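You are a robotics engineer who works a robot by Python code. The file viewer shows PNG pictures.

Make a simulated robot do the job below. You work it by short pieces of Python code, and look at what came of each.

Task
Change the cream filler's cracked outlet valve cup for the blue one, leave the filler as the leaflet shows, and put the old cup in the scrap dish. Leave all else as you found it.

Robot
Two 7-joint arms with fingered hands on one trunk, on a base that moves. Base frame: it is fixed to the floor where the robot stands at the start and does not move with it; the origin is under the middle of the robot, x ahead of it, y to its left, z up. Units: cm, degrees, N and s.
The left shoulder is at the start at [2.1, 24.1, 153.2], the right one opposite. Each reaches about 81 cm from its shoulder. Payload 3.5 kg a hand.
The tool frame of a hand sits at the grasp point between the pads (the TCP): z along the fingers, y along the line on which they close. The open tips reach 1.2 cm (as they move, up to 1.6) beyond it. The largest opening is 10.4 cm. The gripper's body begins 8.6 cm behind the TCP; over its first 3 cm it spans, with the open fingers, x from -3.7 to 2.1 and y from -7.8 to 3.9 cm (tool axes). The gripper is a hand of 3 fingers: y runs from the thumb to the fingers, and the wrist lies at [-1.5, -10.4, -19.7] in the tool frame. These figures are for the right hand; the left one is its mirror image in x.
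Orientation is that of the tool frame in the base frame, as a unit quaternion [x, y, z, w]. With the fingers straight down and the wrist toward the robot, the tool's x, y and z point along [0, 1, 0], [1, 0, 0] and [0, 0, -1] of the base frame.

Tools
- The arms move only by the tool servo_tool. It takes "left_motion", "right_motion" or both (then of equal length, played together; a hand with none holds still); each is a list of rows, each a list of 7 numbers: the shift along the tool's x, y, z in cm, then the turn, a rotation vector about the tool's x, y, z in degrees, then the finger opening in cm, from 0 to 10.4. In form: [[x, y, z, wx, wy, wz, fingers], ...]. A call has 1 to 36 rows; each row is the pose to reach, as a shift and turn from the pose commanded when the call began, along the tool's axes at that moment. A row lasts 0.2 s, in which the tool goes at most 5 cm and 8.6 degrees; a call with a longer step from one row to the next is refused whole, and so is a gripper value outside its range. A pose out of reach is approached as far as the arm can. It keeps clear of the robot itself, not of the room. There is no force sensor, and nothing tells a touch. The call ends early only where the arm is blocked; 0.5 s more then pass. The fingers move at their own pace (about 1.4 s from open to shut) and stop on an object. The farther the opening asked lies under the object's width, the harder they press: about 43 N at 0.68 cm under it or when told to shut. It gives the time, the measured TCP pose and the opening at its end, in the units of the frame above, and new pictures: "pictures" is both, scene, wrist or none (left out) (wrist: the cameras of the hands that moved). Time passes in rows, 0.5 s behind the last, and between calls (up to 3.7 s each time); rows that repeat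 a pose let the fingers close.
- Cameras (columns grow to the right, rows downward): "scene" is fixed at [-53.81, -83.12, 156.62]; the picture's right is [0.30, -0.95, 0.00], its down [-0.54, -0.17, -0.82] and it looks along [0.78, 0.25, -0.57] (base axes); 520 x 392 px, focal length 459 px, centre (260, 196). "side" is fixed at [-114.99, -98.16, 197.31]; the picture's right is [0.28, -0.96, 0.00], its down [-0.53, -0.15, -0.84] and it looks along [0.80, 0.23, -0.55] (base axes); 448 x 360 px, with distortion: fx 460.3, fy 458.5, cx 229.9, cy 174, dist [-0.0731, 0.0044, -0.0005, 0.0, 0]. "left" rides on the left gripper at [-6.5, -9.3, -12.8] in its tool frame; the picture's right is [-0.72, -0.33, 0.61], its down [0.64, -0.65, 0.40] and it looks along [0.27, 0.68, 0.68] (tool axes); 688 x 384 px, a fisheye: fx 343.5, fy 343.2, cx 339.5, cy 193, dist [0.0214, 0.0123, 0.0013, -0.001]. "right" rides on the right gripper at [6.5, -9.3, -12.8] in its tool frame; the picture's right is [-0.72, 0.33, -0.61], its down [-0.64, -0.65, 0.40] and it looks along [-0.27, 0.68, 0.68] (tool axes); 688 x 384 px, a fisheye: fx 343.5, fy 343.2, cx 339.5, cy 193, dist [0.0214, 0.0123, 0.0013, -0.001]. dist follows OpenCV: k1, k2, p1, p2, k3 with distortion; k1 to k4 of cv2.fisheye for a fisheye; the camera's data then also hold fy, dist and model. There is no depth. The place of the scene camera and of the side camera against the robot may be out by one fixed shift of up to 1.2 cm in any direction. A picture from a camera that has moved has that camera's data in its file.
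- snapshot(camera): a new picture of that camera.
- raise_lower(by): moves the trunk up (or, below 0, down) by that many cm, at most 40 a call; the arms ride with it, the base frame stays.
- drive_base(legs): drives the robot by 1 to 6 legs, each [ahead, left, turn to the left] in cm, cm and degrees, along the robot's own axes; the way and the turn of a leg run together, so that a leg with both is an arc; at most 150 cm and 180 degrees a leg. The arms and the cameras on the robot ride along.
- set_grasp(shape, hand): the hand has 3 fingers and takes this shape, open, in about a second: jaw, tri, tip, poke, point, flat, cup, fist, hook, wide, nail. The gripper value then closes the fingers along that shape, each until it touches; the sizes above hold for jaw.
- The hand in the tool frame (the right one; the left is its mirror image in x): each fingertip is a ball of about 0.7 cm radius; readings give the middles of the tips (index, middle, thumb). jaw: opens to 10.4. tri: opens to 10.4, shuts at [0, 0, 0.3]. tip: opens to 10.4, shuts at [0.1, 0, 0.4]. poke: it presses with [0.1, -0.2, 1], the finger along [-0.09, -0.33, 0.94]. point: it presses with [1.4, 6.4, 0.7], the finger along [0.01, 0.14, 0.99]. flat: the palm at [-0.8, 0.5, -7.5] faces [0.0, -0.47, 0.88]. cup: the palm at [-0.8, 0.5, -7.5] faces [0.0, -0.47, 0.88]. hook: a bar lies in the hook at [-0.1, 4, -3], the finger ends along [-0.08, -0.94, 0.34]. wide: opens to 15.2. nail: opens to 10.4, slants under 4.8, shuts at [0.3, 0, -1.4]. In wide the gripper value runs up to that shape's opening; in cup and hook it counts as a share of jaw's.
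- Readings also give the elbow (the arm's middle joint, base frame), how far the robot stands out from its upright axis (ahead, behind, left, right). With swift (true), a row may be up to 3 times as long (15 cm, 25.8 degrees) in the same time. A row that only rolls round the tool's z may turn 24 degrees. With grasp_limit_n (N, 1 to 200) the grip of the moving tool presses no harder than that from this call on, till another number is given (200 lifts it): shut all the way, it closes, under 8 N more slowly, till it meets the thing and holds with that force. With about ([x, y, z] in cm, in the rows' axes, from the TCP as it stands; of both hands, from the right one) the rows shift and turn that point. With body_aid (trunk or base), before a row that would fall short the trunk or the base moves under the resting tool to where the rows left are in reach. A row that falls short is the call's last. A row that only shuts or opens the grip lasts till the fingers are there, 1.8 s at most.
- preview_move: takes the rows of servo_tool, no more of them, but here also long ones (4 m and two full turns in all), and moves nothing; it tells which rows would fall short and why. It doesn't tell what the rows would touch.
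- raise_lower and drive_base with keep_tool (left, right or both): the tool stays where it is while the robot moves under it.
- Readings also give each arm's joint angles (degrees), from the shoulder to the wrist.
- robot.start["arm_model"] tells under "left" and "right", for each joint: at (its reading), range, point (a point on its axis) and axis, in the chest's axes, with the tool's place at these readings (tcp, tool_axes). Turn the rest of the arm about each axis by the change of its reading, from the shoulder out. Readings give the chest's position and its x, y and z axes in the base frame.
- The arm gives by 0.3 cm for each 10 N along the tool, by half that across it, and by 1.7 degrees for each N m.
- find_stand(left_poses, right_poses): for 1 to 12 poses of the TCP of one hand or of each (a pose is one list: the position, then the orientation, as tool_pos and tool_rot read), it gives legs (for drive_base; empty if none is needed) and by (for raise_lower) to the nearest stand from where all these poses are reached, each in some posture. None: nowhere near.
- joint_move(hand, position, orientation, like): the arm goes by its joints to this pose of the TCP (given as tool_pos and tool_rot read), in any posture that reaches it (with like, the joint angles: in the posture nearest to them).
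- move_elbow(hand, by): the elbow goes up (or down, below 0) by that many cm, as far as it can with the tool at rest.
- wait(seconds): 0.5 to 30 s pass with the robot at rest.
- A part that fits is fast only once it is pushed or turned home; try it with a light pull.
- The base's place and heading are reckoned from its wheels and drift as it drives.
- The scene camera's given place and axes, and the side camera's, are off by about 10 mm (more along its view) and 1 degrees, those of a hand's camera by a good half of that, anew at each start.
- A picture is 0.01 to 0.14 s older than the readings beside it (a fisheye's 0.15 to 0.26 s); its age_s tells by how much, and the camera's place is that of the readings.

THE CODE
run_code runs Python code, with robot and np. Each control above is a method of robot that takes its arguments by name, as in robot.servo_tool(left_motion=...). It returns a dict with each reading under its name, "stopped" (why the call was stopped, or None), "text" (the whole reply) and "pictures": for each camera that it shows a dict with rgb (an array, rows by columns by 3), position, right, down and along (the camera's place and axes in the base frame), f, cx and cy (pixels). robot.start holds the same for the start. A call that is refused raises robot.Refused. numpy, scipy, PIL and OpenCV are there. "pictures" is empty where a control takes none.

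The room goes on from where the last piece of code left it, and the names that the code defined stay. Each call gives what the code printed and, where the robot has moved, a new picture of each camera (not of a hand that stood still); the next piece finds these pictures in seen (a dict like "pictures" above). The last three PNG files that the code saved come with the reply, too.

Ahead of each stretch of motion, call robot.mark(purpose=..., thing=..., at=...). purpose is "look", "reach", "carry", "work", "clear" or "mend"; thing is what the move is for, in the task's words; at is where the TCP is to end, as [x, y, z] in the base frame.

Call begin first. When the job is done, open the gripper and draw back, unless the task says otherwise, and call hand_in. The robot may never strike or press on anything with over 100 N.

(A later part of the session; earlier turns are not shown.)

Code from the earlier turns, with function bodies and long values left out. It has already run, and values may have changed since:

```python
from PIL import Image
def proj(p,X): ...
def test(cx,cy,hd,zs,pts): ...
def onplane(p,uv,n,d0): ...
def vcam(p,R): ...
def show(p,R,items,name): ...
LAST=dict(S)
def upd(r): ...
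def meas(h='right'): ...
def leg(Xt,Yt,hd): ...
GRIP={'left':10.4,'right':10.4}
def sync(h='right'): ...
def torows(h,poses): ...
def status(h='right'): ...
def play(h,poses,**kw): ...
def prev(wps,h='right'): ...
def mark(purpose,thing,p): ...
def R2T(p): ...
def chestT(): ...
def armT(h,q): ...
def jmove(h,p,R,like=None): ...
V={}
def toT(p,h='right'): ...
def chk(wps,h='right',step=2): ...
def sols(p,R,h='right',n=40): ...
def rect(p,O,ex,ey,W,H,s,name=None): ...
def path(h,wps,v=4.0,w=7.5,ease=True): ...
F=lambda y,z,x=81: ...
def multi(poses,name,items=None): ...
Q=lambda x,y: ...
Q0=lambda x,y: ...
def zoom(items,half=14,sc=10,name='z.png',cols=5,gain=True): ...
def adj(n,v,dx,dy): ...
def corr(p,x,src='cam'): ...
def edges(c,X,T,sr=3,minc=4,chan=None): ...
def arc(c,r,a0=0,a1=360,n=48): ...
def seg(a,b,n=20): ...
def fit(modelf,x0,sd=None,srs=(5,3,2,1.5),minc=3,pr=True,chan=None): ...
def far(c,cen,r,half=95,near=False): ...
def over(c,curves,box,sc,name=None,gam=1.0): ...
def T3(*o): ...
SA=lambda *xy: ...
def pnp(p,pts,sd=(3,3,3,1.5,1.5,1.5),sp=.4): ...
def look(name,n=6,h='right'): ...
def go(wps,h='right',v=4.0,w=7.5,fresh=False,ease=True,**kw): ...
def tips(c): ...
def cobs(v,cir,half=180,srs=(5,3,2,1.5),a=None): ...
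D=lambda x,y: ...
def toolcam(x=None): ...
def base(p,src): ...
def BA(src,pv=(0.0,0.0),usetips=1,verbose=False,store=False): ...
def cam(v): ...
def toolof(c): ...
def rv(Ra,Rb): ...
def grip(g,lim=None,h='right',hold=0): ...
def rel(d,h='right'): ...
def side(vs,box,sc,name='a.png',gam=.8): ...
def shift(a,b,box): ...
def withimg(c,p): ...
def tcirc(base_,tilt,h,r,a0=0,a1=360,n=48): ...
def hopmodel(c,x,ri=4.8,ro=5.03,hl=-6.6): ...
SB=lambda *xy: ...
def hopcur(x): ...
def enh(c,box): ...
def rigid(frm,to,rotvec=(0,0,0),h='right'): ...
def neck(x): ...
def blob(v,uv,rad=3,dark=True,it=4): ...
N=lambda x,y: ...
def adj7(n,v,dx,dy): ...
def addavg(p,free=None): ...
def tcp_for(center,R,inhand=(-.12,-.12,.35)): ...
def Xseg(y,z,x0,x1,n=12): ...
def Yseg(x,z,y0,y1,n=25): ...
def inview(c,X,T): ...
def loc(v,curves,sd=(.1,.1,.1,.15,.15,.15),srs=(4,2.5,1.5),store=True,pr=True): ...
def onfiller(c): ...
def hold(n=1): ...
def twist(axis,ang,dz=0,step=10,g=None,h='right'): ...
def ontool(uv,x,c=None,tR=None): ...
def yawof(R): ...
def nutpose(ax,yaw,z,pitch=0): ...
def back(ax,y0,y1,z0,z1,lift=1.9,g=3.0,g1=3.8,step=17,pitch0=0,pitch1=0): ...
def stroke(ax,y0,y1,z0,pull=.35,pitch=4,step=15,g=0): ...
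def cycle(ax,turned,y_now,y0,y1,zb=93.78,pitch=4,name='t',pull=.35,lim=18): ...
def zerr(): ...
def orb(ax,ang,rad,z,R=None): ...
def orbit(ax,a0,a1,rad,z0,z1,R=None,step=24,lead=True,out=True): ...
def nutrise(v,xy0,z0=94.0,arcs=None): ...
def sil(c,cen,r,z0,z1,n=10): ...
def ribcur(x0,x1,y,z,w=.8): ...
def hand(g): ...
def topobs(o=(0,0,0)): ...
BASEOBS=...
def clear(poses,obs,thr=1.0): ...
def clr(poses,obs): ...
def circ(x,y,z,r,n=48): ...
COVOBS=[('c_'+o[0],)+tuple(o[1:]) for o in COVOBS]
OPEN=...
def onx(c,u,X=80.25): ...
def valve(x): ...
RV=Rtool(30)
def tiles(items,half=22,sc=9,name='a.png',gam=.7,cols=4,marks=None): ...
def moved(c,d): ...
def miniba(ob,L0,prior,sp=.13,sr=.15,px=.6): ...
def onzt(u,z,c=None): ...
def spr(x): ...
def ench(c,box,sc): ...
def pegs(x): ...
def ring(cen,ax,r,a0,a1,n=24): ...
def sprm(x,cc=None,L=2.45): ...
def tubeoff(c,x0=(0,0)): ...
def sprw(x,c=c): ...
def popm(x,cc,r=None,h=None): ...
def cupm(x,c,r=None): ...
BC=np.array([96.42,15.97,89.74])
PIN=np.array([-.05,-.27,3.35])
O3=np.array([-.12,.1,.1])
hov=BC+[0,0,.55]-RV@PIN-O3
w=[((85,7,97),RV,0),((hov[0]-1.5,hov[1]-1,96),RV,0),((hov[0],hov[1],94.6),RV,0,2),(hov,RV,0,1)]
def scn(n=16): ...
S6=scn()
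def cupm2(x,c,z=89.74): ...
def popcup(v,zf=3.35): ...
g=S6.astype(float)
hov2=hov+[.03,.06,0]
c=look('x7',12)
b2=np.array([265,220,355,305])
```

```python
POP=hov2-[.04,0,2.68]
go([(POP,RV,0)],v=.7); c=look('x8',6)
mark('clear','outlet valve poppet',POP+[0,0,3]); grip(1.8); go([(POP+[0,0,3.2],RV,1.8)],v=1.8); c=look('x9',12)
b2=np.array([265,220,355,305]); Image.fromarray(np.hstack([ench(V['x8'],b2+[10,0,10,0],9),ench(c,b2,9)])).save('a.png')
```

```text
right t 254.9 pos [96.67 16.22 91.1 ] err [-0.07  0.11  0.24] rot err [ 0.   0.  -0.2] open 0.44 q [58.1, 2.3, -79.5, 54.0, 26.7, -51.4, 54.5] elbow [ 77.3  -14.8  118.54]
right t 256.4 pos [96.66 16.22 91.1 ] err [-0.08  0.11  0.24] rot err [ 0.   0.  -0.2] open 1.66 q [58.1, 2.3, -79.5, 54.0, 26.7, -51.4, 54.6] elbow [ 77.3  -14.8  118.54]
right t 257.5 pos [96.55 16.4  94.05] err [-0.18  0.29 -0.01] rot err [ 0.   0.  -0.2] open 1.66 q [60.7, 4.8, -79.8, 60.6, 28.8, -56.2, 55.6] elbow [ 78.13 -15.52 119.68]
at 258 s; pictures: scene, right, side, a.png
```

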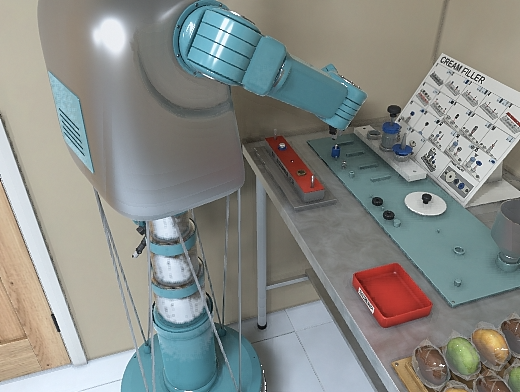

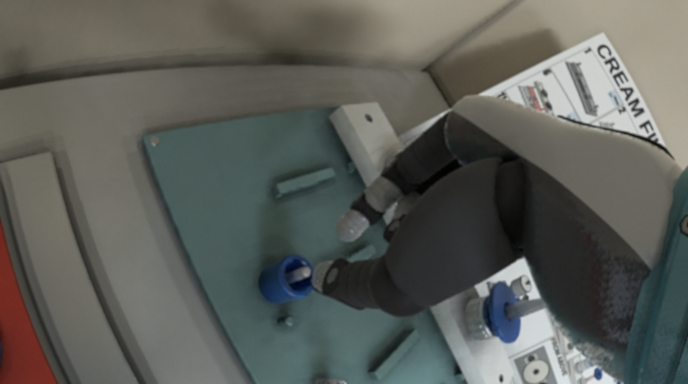

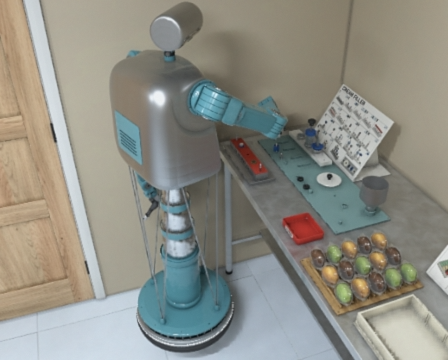

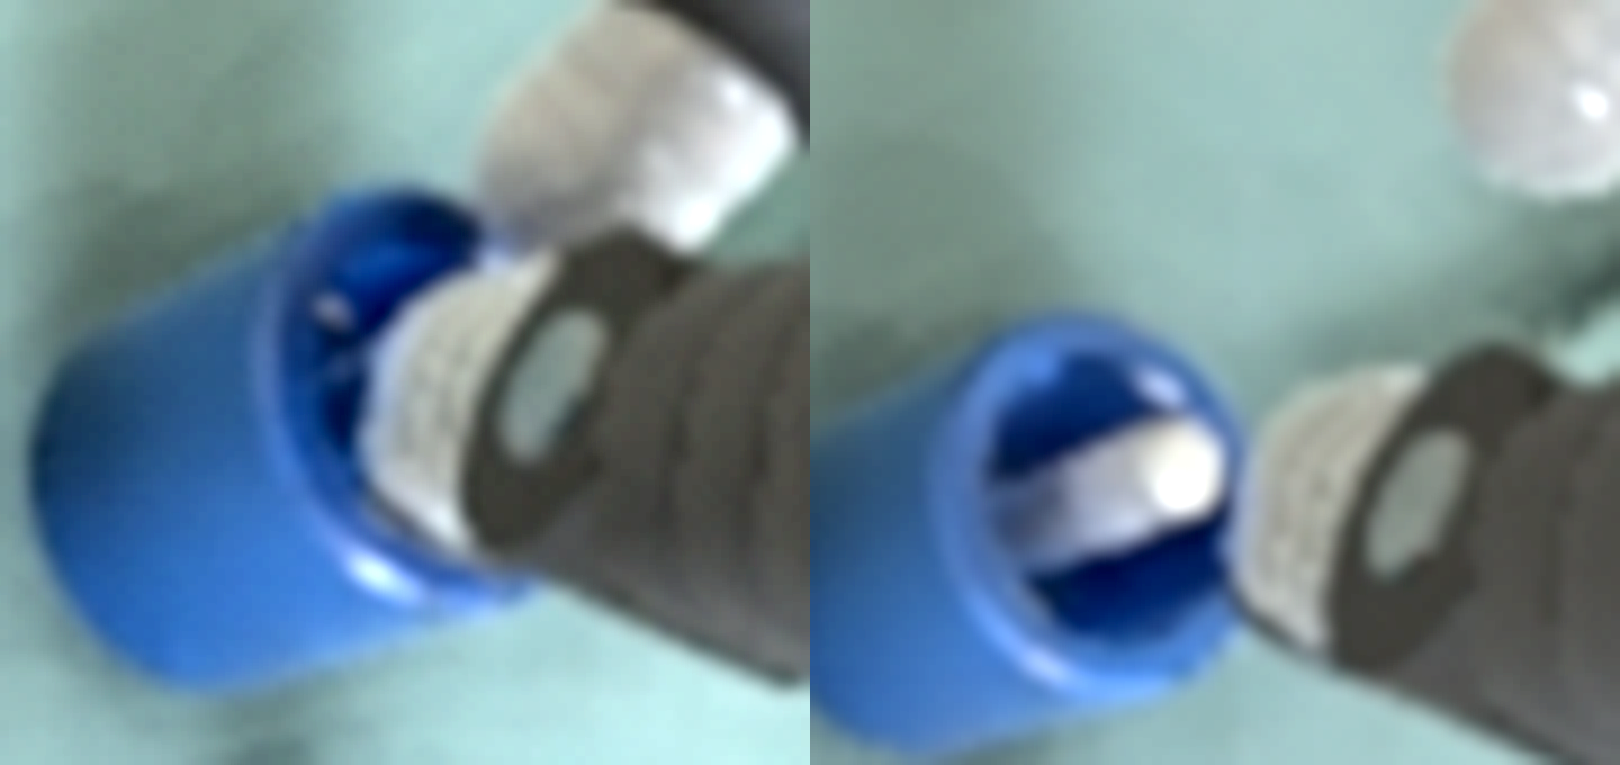

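```python
mark('reach','cracked valve cup',[80.25,4.03,91.85])
r=upd(robot.set_grasp(shape='tri',hand='right')); GRIP['right']=10.4
w=[((92,13,95),RV,7),((83,5.5,94.8),RV,4),((80.36,3.95,93),RV,3.6,2)]
clear(path('right',w),[o for o in OPEN if o[0]!='outlet']+BASEOBS+COVOBS,2.)
go(w,v=3.5); c=look('y1',12); print(V['y1']['tips'],V['y1']['open'],toolof(c)[0].round(2))
def oldm(x,c):
    return [(c,*arc(x[:3],x[3],0,360,40)),(c,*far(c,x[:3],x[4],75)),(c,*far(c,(x[0],x[1],x[5]),x[4]+.04,60,True))]
for v in('x5','y1'):
    c=cam(v); x=fit(lambda x:oldm(x,c) if v=='y1' else [oldm(x,c)[2],(c,*far(c,x[:3],x[3],100,True)),(c,*arc(x[:3],x[4],70,130,12))],[80.23,4.03,91.15,.88,1.26,90.7],[.3,.3,.001,.05,.03,.5],srs=(3,2,1.5),minc=2)
over(c,[m[1] for m in oldm(x,c)],np.array([275,185,395,305]),9,'a.png',.7)
```

```text
clearance {'gasket': (1.26, 8, [0.6, 2.5, 0.4]), 'body': (1.36, 8, [0.6, 2.5, 0.4])} rows 9
right t 260.8 pos [80.15  3.94 93.23] err [-0.21 -0.01  0.23] rot err [ 0.   0.  -0.2] open 3.76 q [46.2, 30.0, -86.3, 115.1, 9.9, -78.8, 76.6] elbow [ 75.84 -30.19 115.44]
[[ 0.81  2.5   0.37]
 [-0.97  2.51  0.45]
 [ 0.04 -2.59  0.3 ]] 3.76 [80.3   3.91 93.28]
  fit [80.373  3.878 91.15   0.926  1.284 90.702] n 80 of 84 med px 0.22
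  fit [80.251  3.95  91.15   0.898  1.325 90.816] n 101 of 112 med px 0.17
at 261 s; pictures: scene, right, side, a.png
```

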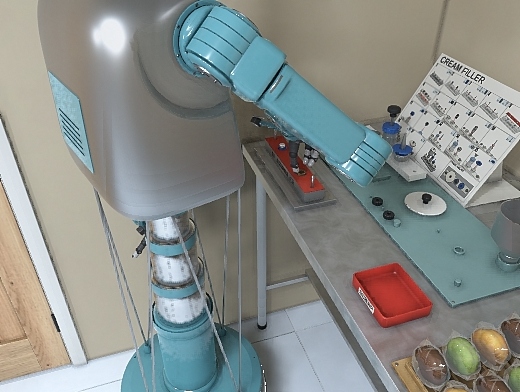

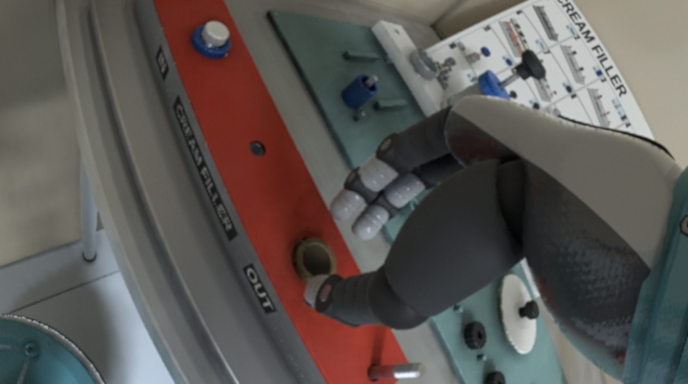

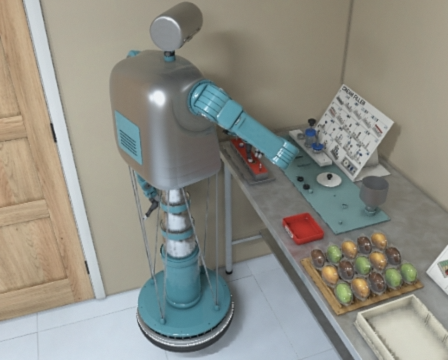

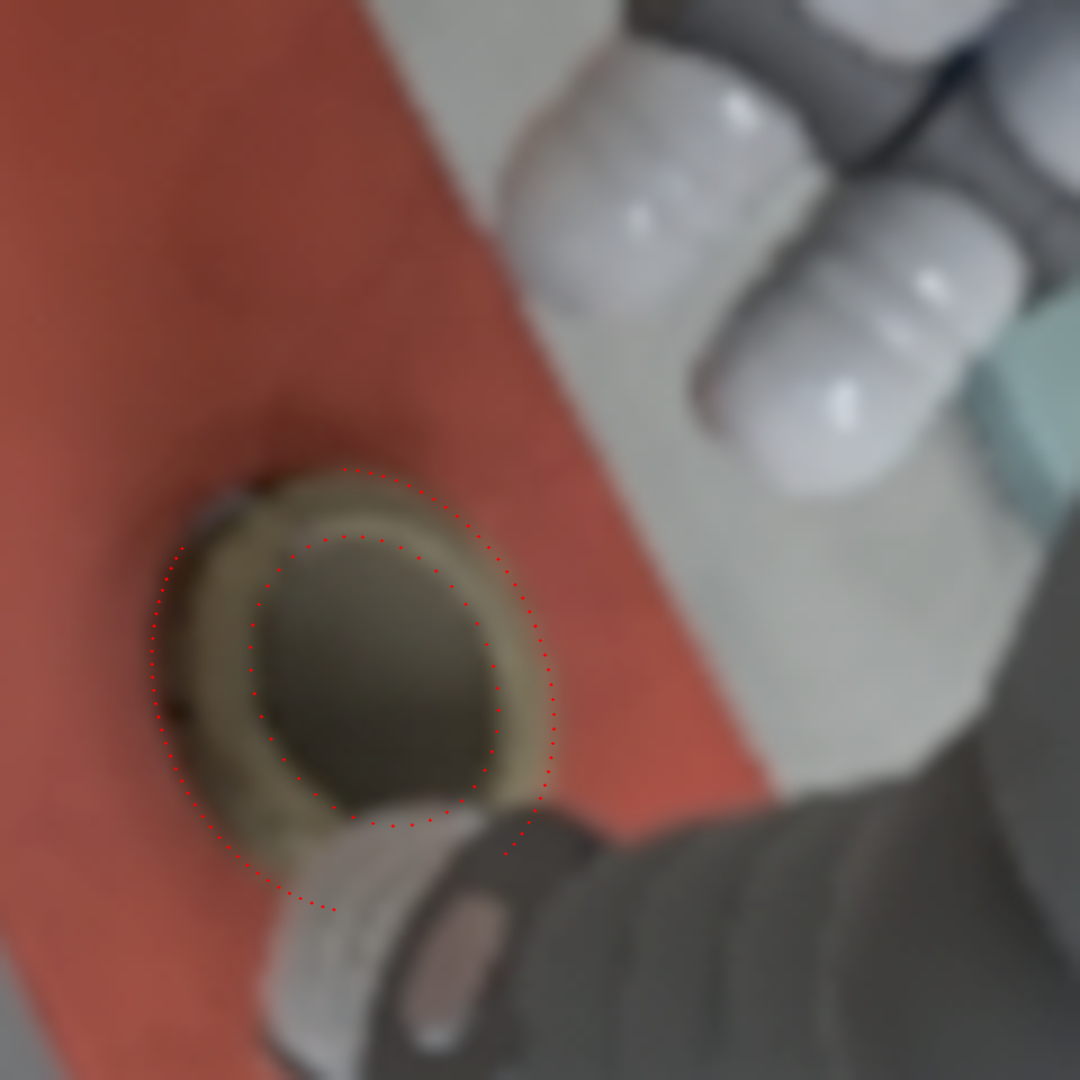

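```python
OCG=np.array([80.25,3.95,91.58])
go([(OCG,RV,3.4)],v=.9); c=look('y2',6); print(V['y2']['tips'],toolof(c)[0].round(2))
grip(1.0,14,hold=1); c=look('y3',8); print(V['y3']['tips'],toolof(c)[0].round(2))
side(['y2','y3'],np.array([290,190,390,305]),8,'a.png',.7)
```

```text
right t 262.3 pos [80.08  4.1  92.11] err [-0.17  0.15  0.53] rot err [ 0.1 -0.  -0.2] open 3.36 q [45.1, 29.5, -86.6, 113.0, 8.4, -77.1, 76.8] elbow [ 75.73 -30.01 115.23]
[[ 0.91  2.4   0.4 ]
 [-0.89  2.41  0.38]
 [ 0.04 -2.39  0.31]] [80.18  4.07 92.11]
right t 263.2 pos [80.17  4.09 91.94] err [-0.08  0.14  0.36] rot err [ 0.   0.  -0.1] open 2.04 q [45.0, 29.5, -86.7, 113.1, 8.5, -77.1, 76.8] elbow [ 75.72 -29.99 114.94]
[[ 0.81  1.56  0.31]
 [-0.89  1.6   0.25]
 [ 0.1  -1.32  0.11]] [80.18  4.07 92.  ]
at 263 s; pictures: scene, right, side, a.png
```

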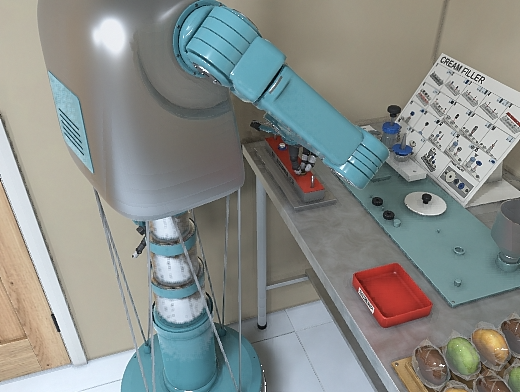

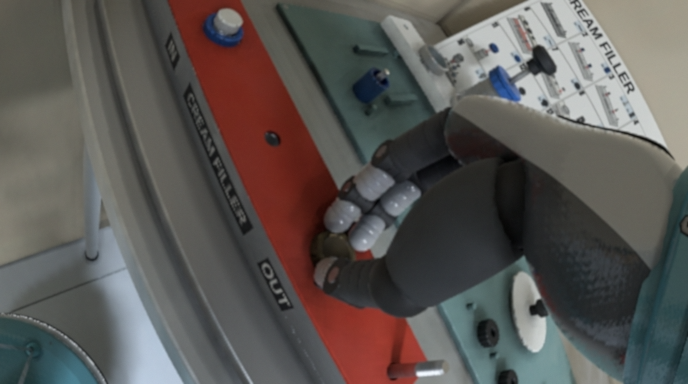

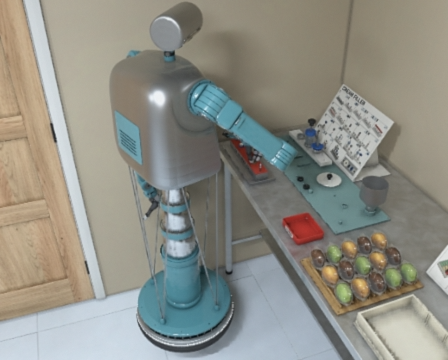

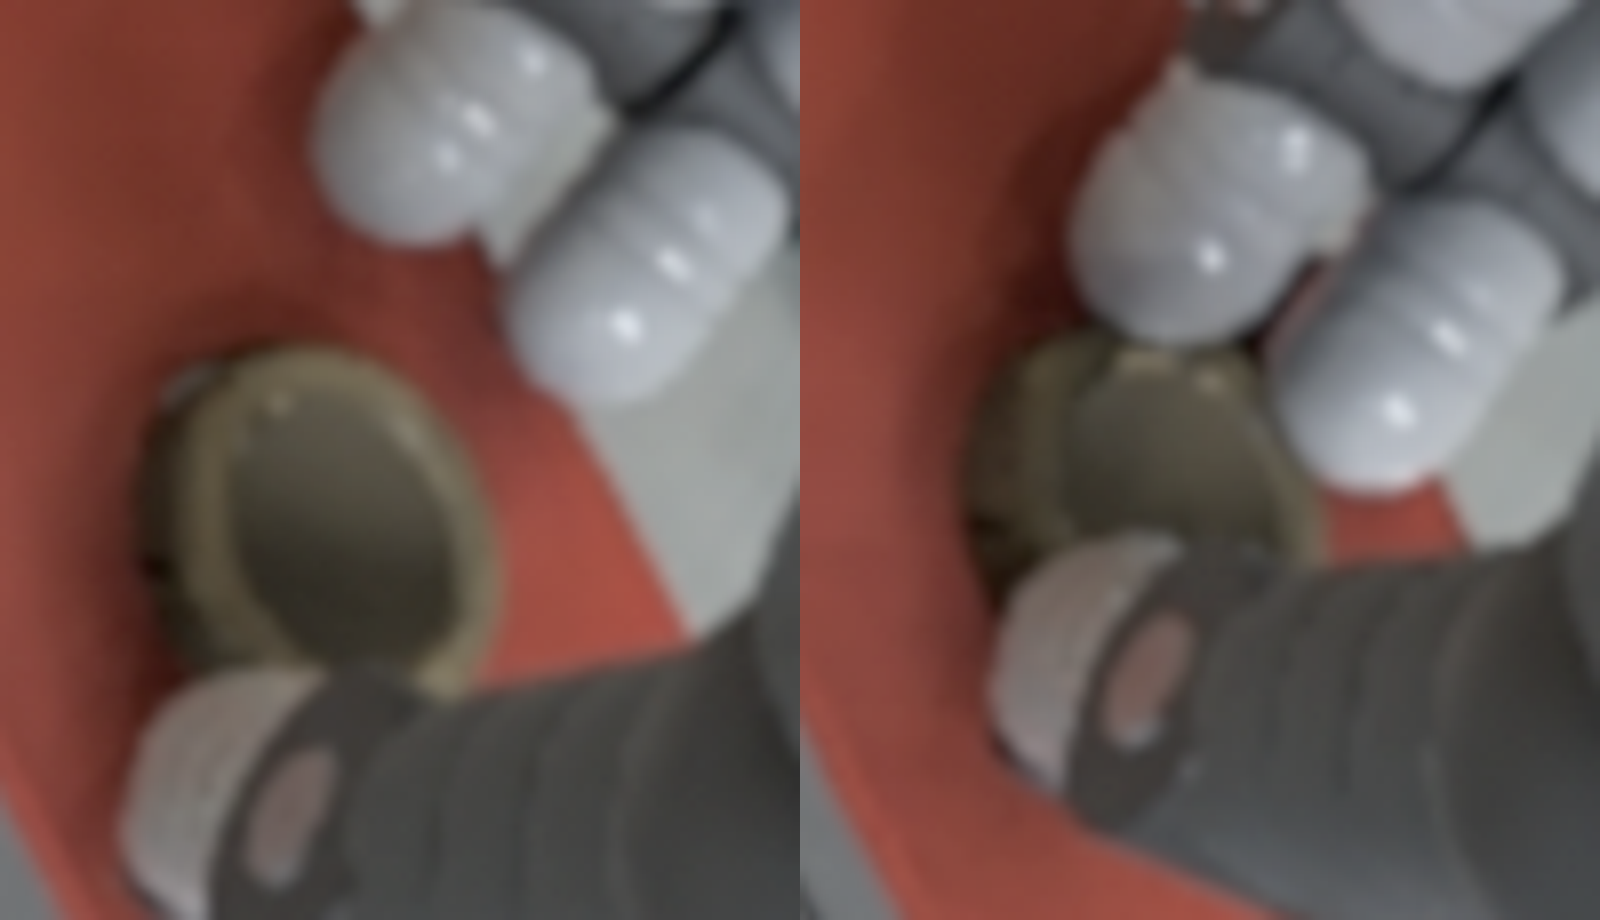

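```python
mark('mend','cracked valve cup',[80.25,4.03,93.4])
go([(OCG+[0,0,.6],RV,3.4),(OCG+[0,0,1.9],RV,4.5)],v=1.)
r=upd(robot.set_grasp(shape='nail',hand='right')); GRIP['right']=10.4; print(LAST['right_fingertips'],LAST['right_opening'])
mark('reach','cracked valve cup',[80.25,4.03,91.6])
go([(OCG+[0,0,1.3],RV,3.5)],v=.5); grip(3.5); c=look('y4',12); print(V['y4']['tips'],V['y4']['open'],toolof(c)[0].round(2))
Image.fromarray(ench(c,np.array([285,175,415,315]),8)).save('a.png')
S6=scn(); Image.fromarray(S6).crop((283,143,323,183)).resize((1000,1000),Image.BICUBIC).save('b.png')
```

```text
right t 264.5 pos [80.07  4.07 93.67] err [-0.18  0.12  0.19] rot err [ 0.   0.  -0.2] open 4.33 q [45.9, 29.9, -85.5, 115.9, 10.0, -79.8, 76.1] elbow [ 75.78 -30.03 115.43]
[[0.24, 5.56, 0.18], [-0.91, -0.3, -4.35], [0.03, -5.9, 0.17]] 9.56
right t 267.3 pos [80.12  3.98 93.09] err [-0.13  0.03  0.21] rot err [ 0.   0.  -0.2] open 3.46 q [45.5, 29.8, -85.7, 114.9, 9.4, -78.9, 76.1] elbow [ 75.91 -30.29 115.45]
right t 267.6 pos [80.12  3.98 93.09] err [-0.13  0.03  0.21] rot err [ 0.   0.  -0.2] open 3.57 q [45.5, 29.8, -85.7, 114.9, 9.4, -78.9, 76.1] elbow [ 75.67 -30.14 115.24]
[[ 0.13  2.49 -1.44]
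 [-0.89 -0.38 -4.65]
 [ 0.23 -2.59 -1.46]] 3.57 [80.22  3.99 93.12]
at 268 s; pictures: scene, right, side, a.png, b.png
```

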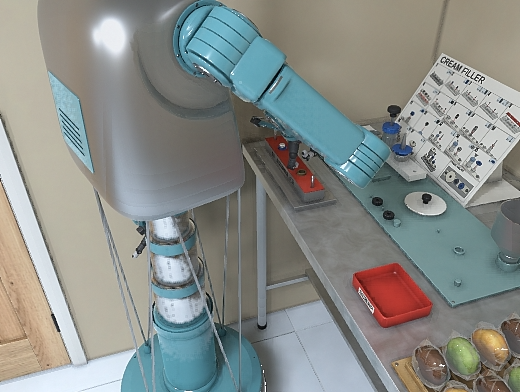

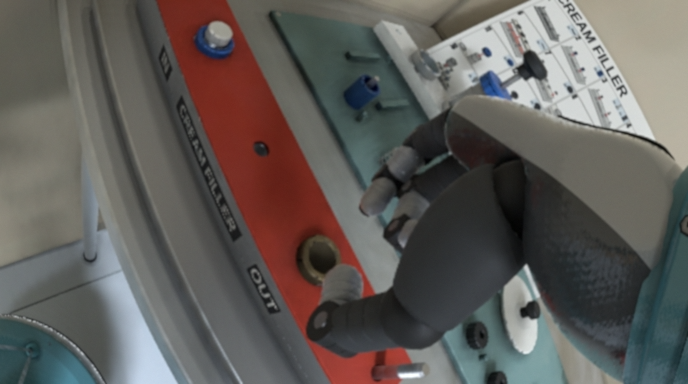

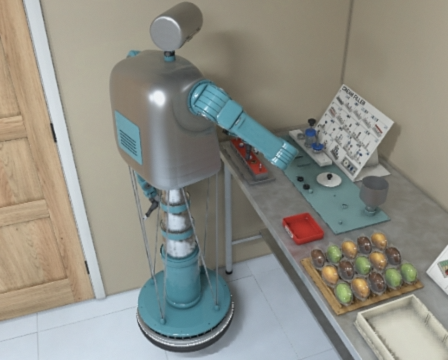

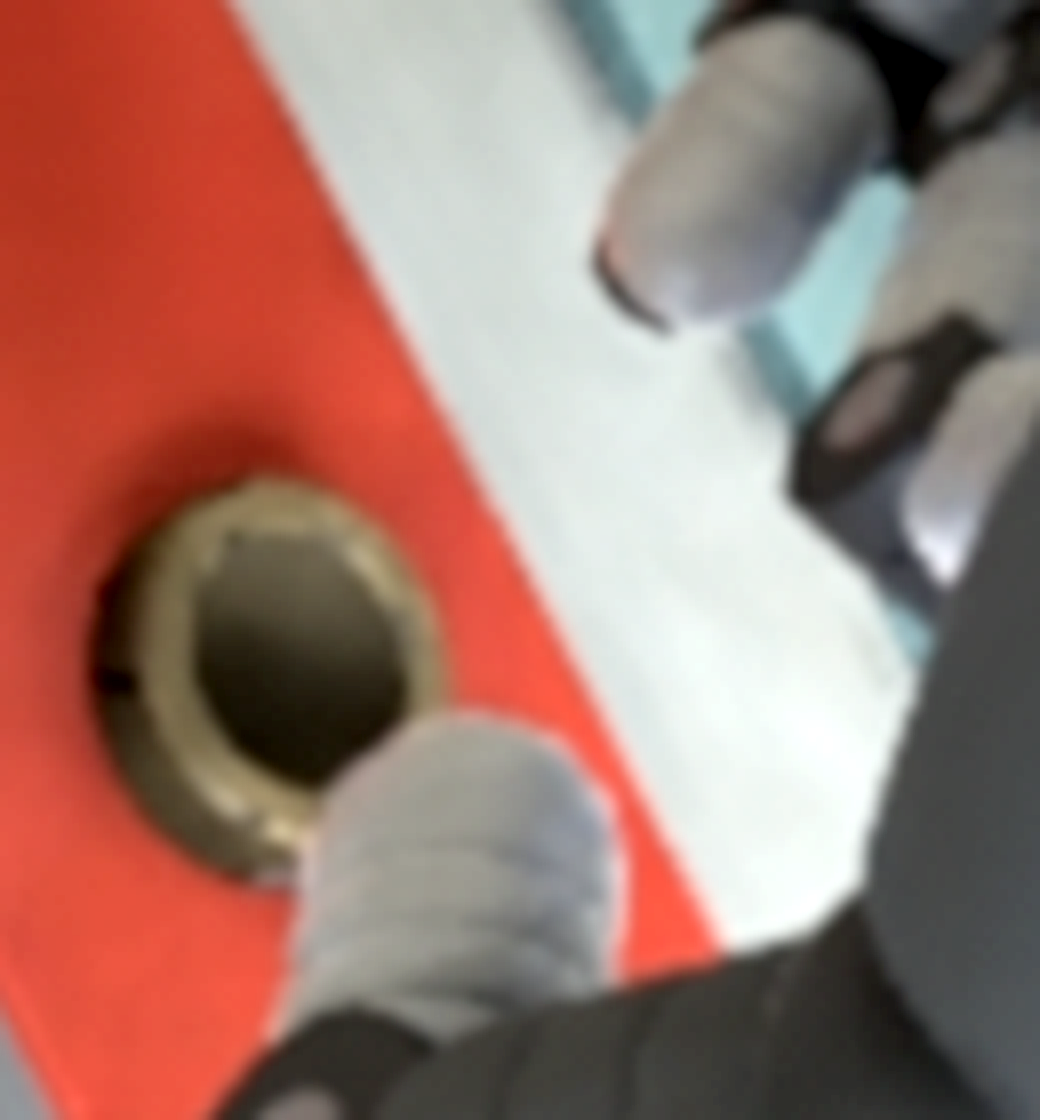

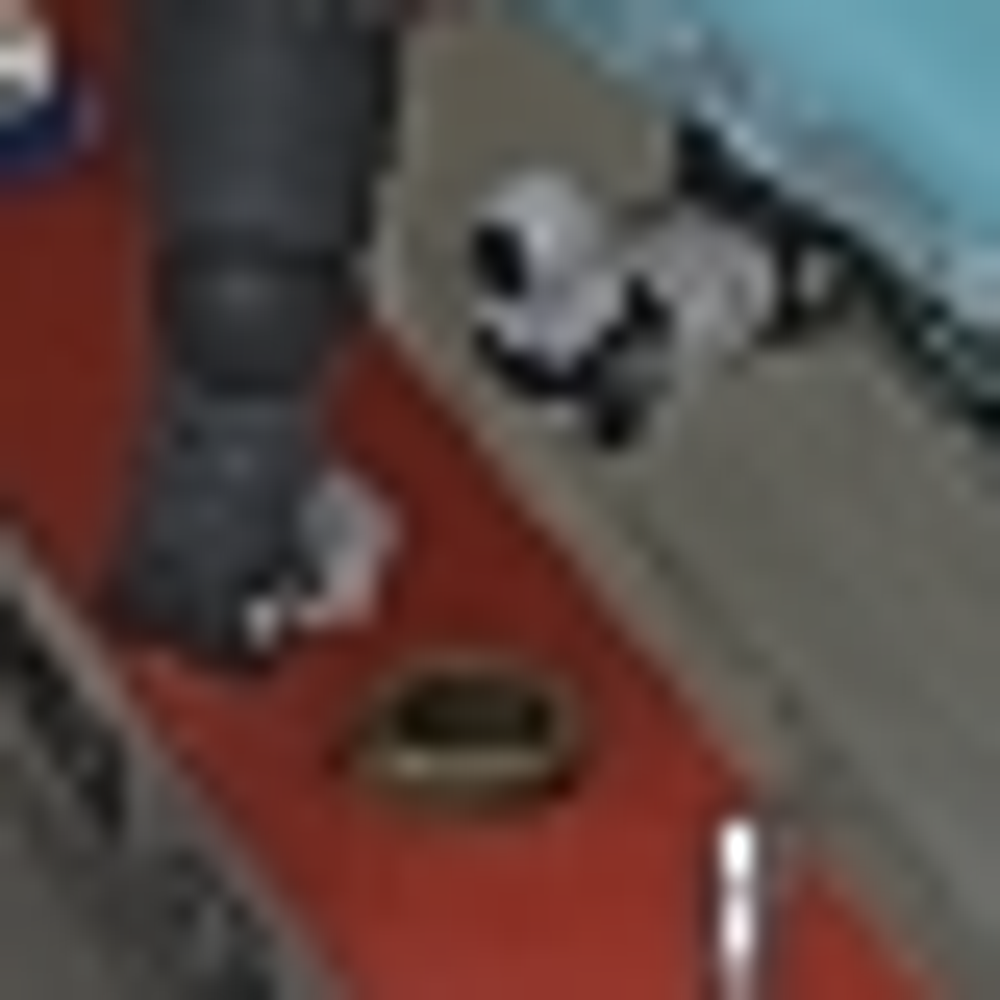

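```python
def filfeat(x,c):
    o=np.array(x[:3])
    return [(c,*arc(np.array([80.23,11.03,90.88])+o,.45,0,360,24)),(c,*arc(np.array([80.33,19.2,92.05])+o,.78,0,360,30)),*[(c,*s) for s in sil(c,np.array([80.27,-3.27,0])+o,.4,91.3+o[2],93.9+o[2])][:1],(c,*far(c,np.array([80.27,-3.27,94.11])+o,.38,70))]
ims=[]
for v in('w2','w3','x1','y1','y2','y3','y4'):
    c=cam(v); o=fit(lambda x:filfeat(x,c),[0,0,0],[.2,.2,.2],srs=(3,2,1.5),minc=2,pr=False); print(v,o.round(2),'tcp',(toolof(c)[0]-o).round(2),'cmd',V[v]['cmd'][0].round(2),'diff',(toolof(c)[0]-o-V[v]['cmd'][0]).round(2))
    if v in('y1','y2','y4'):
        c=moved(c,np.r_[-o,0,0,0])
        x=fit(lambda x:oldm(x,c),[80.23,4.03,91.15,.9,1.31,90.85],[.05,.3,.3,.02,.02,.5],srs=(4,3,2,1.5),minc=2)
        u=proj(c,x[None,:3]).reshape(-1).astype(int); ims.append(over(c,[m[1] for m in oldm(x,c)],np.array([u[0]-32,u[1]-32,u[0]+28,u[1]+32]),9,None,.7))
Image.fromarray(np.hstack(ims)).save('a.png'); over(c,[m[1] for m in filfeat([0,0,0],c)],np.array([180,0,440,384]),3,'b.png',.7)
```

```text
w2 [ 0.05 -0.06  0.14] tcp [80.32  4.32 94.86] cmd [80.3  4.1 94.6] diff [0.02 0.22 0.26]
w3 [ 0.03 -0.04 -0.1 ] tcp [80.11  3.96 92.24] cmd [80.21  3.8  91.95] diff [-0.1   0.16  0.29]
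x1 [ 0.02 -0.02  0.08] tcp [80.1   3.97 93.97] cmd [80.25  3.9  94.  ] diff [-0.15  0.07 -0.03]
y1 [-0.   -0.04  0.11] tcp [80.3   3.95 93.17] cmd [80.36  3.95 93.  ] diff [-0.06  0.    0.17]
  fit [80.221  3.999 91.083  0.896  1.32  90.747] n 101 of 112 med px 0.16
y2 [-0.13  0.05  0.05] tcp [80.31  4.02 92.06] cmd [80.25  3.95 91.58] diff [0.06 0.07 0.48]
  fit [80.227  4.015 91.041  1.052  1.207 90.786] n 74 of 112 med px 0.41
y3 [ 0.09  0.05 -0.03] tcp [80.09  4.02 92.03] cmd [80.25  3.95 91.58] diff [-0.16  0.07  0.45]
y4 [ 0.05 -0.07  0.08] tcp [80.17  4.06 93.04] cmd [80.25  3.95 92.88] diff [-0.08  0.11  0.16]
  fit [80.249  4.096 91.304  0.885  1.272 90.674] n 97 of 112 med px 0.2
at 268 s; pictures: a.png, b.png
```

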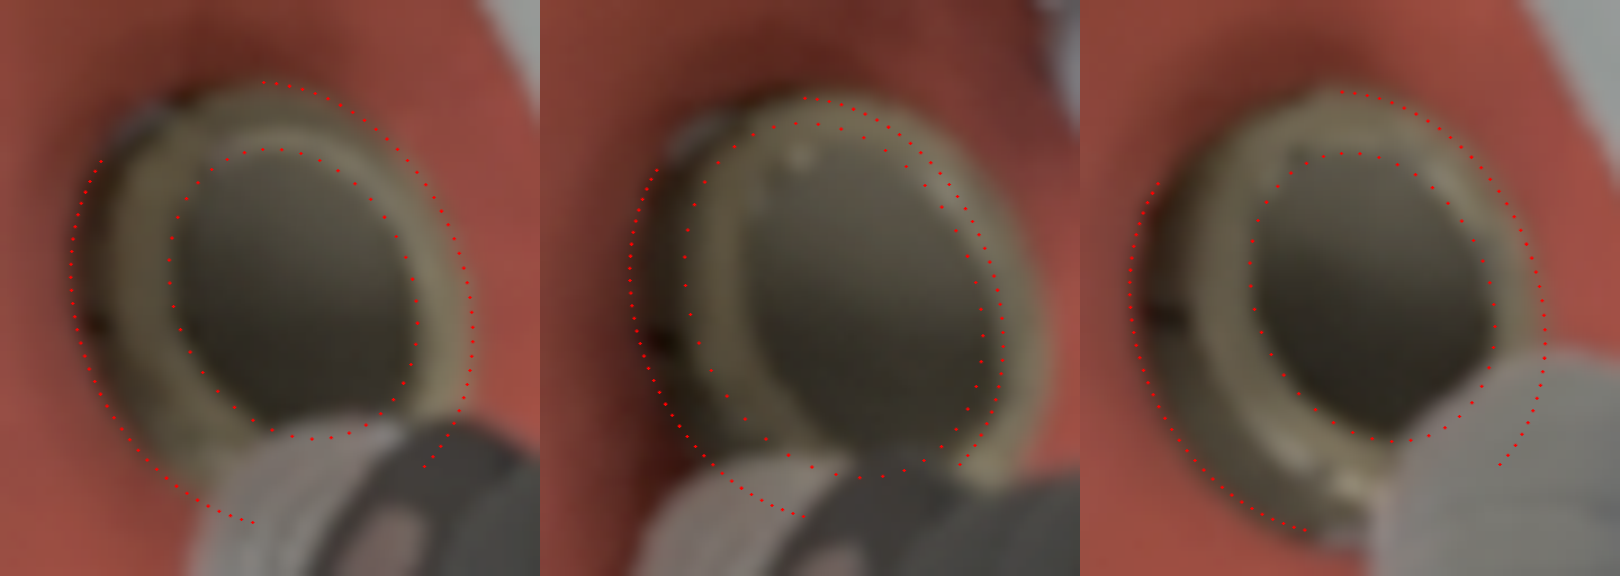

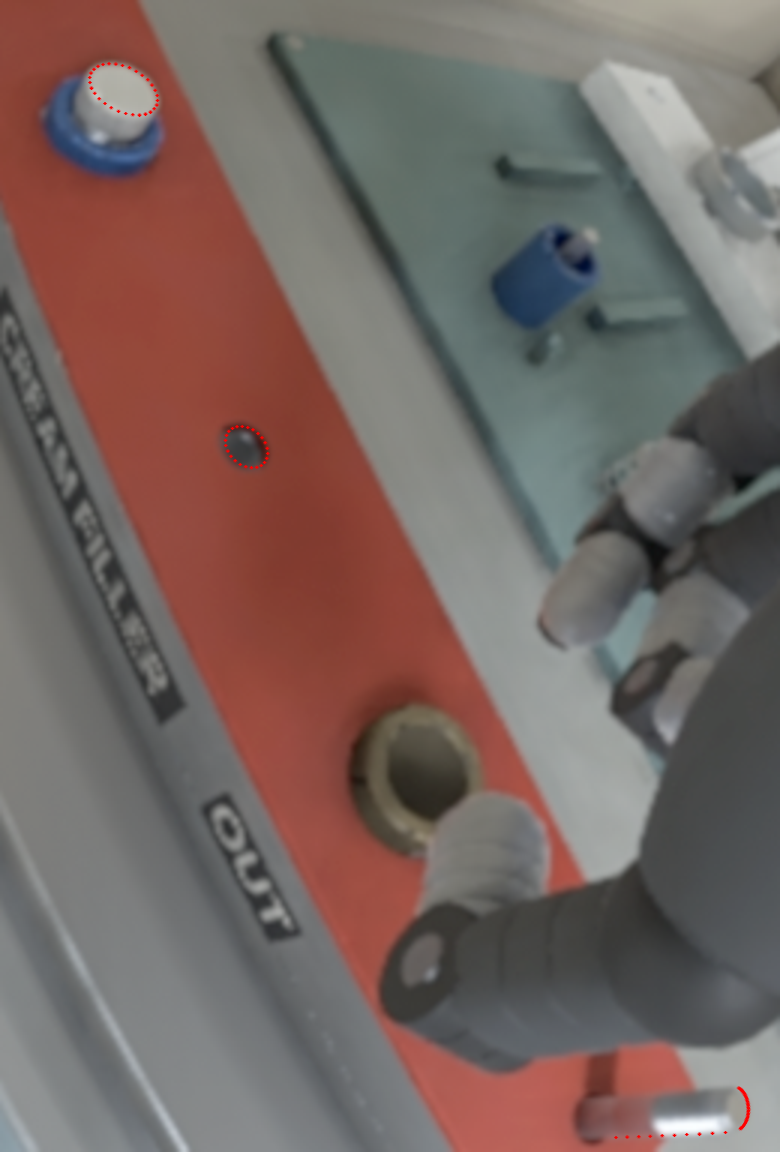

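```python
OCN=np.array([80.47,3.82,90.1])
go([(OCN+[0,0,1.5],RV,3.5),(OCN,RV,3.5,.7)],v=1.2); c=look('y5',10); print(V['y5']['tips'],toolof(c)[0].round(2))
Image.fromarray(ench(c,np.array([295,175,415,315]),8)).save('a.png')
S6=scn(); Image.fromarray(S6).crop((283,150,323,190)).resize((1000,1000),Image.BICUBIC).save('b.png')
```

```text
right t 268.9 pos [80.19  3.81 90.24] err [-0.28 -0.01  0.14] rot err [ 0.   0.  -0.2] open 3.57 q [44.0, 29.4, -87.7, 110.4, 6.9, -74.4, 77.5] elbow [ 75.15 -30.2  114.48]
[[ 0.13  2.49 -1.44]
 [-0.89 -0.38 -4.65]
 [ 0.23 -2.59 -1.46]] [80.36  3.82 90.34]
at 269 s; pictures: scene, right, side, a.png, b.png
```

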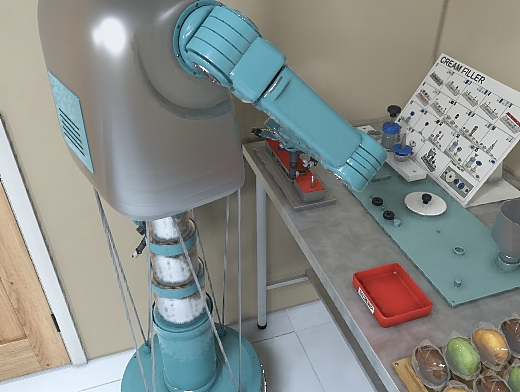

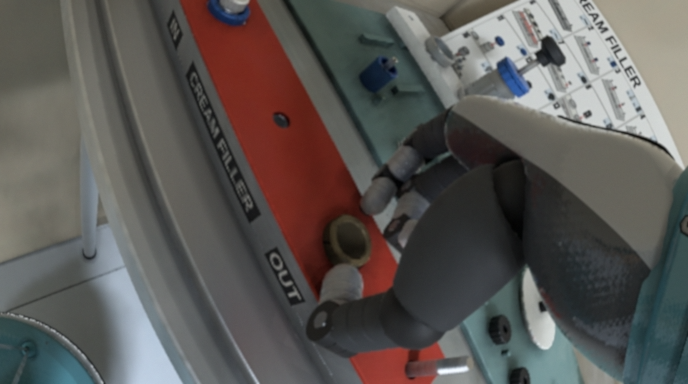

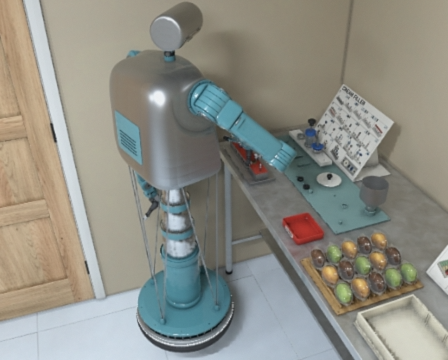

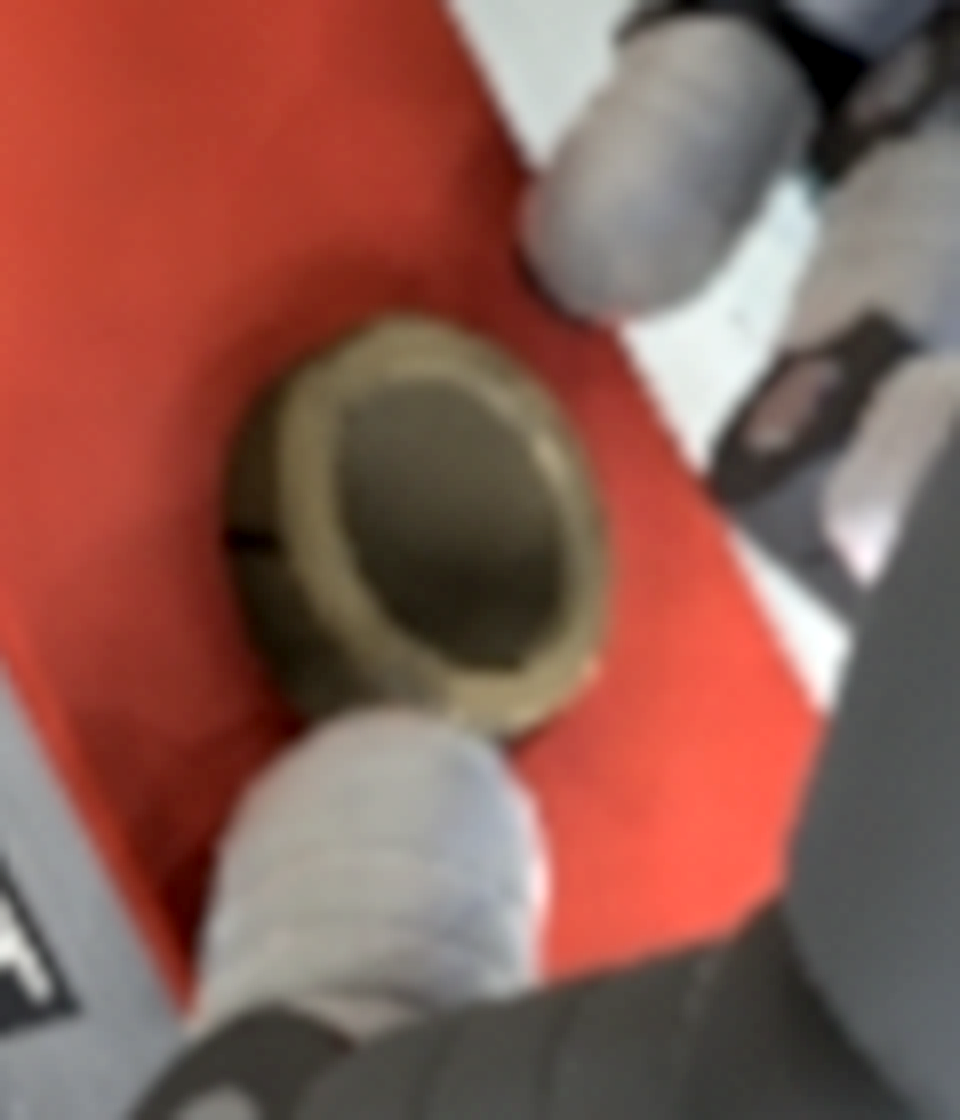

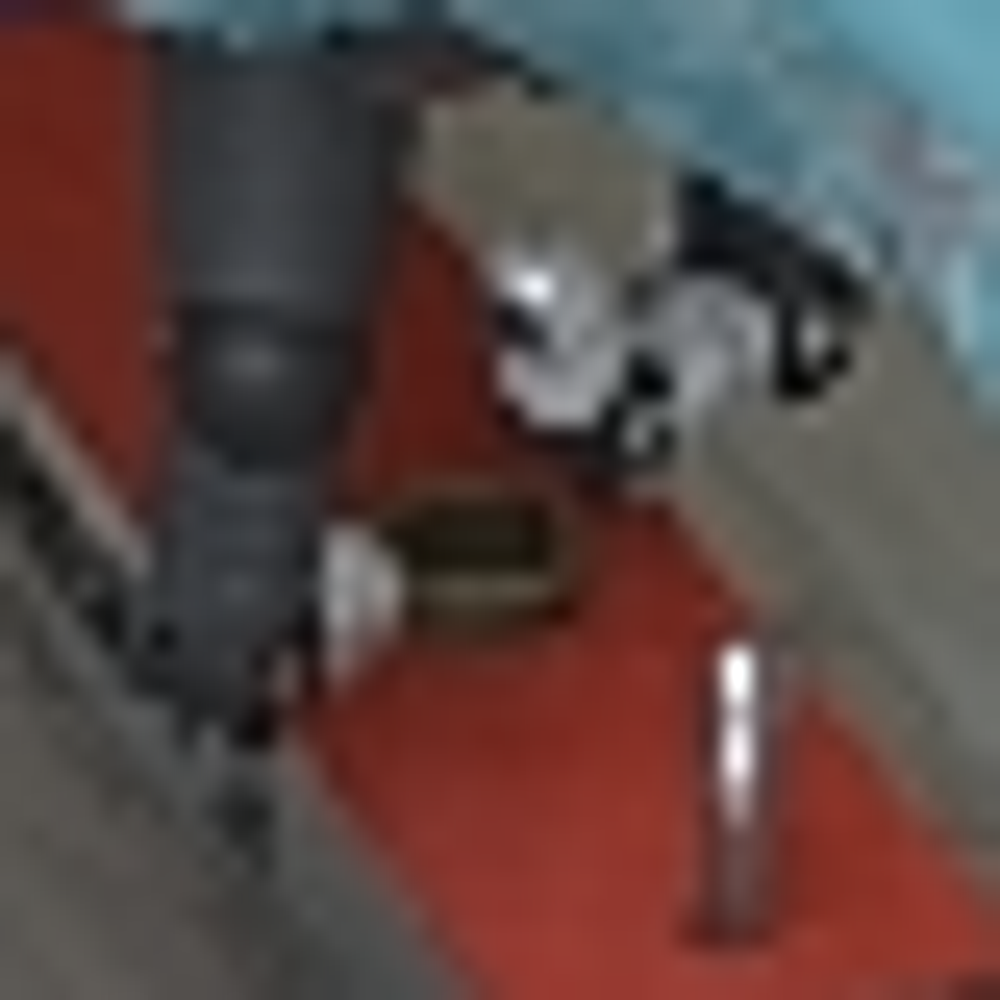

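```python
c=cam('y5'); tc=dict(toolcam()); tc['rgb']=c['rgb']
for z in(-.6,-.75,-.9,-1.05): print('nail',onzt((295+556/8-.5,175+298/8-.5),z,tc).round(2),'cup',onzt((350.5,240.3),z-.25,tc).round(2))
t=V['y5']['tips']
def sph(cen,r,cc): 
    d=cen-cc['position']; return ring(cen,d,r,0,360,30)[0]
over(tc,[sph(t[0],.7,tc),sph(t[2],.7,tc)],np.array([295,175,415,315]),7,'a.png',.7)
```

```text
nail [-0.03  2.39 -0.6 ] cup [ 0.21  0.1  -0.85]
nail [ 0.05  2.24 -0.75] cup [ 0.29 -0.03 -1.  ]
nail [ 0.13  2.09 -0.9 ] cup [ 0.37 -0.15 -1.15]
nail [ 0.22  1.94 -1.05] cup [ 0.45 -0.28 -1.3 ]
at 269 s; pictures: a.png
```

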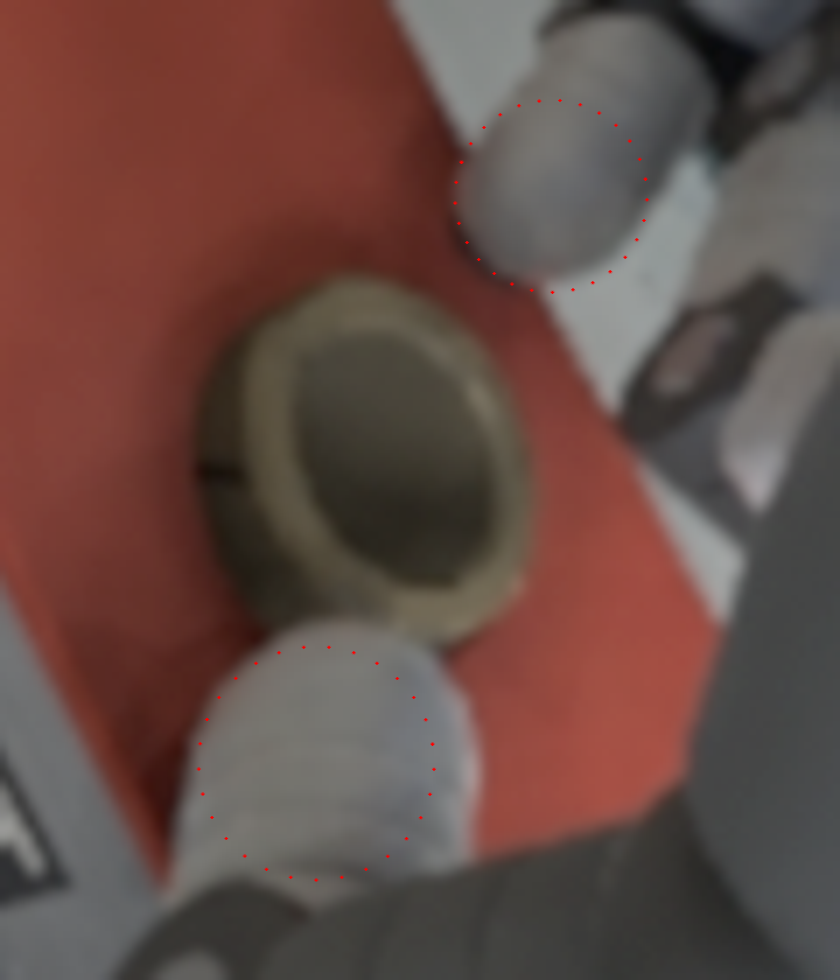

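```python
OCN=OCN+[-.03,.06,-.3]
play('right',[(OCN+[0,0,.1],RV,3.5),(OCN,RV,3.5),(OCN,RV,0),(OCN,RV,0)],grasp_limit_n=6); c=look('y6',8); print(V['y6']['tips'],toolof(c)[0].round(2))
side(['y5','y6'],np.array([305,180,405,300]),8,'a.png',.7)
```

```text
right t 270.3 pos [80.4   3.96 90.01] err [-0.04  0.08  0.21] rot err [ 0.1 -0.2 -0.1] open 2.42 q [43.8, 29.3, -87.7, 110.0, 6.5, -74.1, 77.7] elbow [ 75.09 -30.16 114.47]
[[ 0.34  1.83 -1.46]
 [-0.89 -0.38 -4.65]
 [ 0.21 -1.87 -1.51]] [80.48  3.92 90.11]
at 270 s; pictures: scene, right, side, a.png
```

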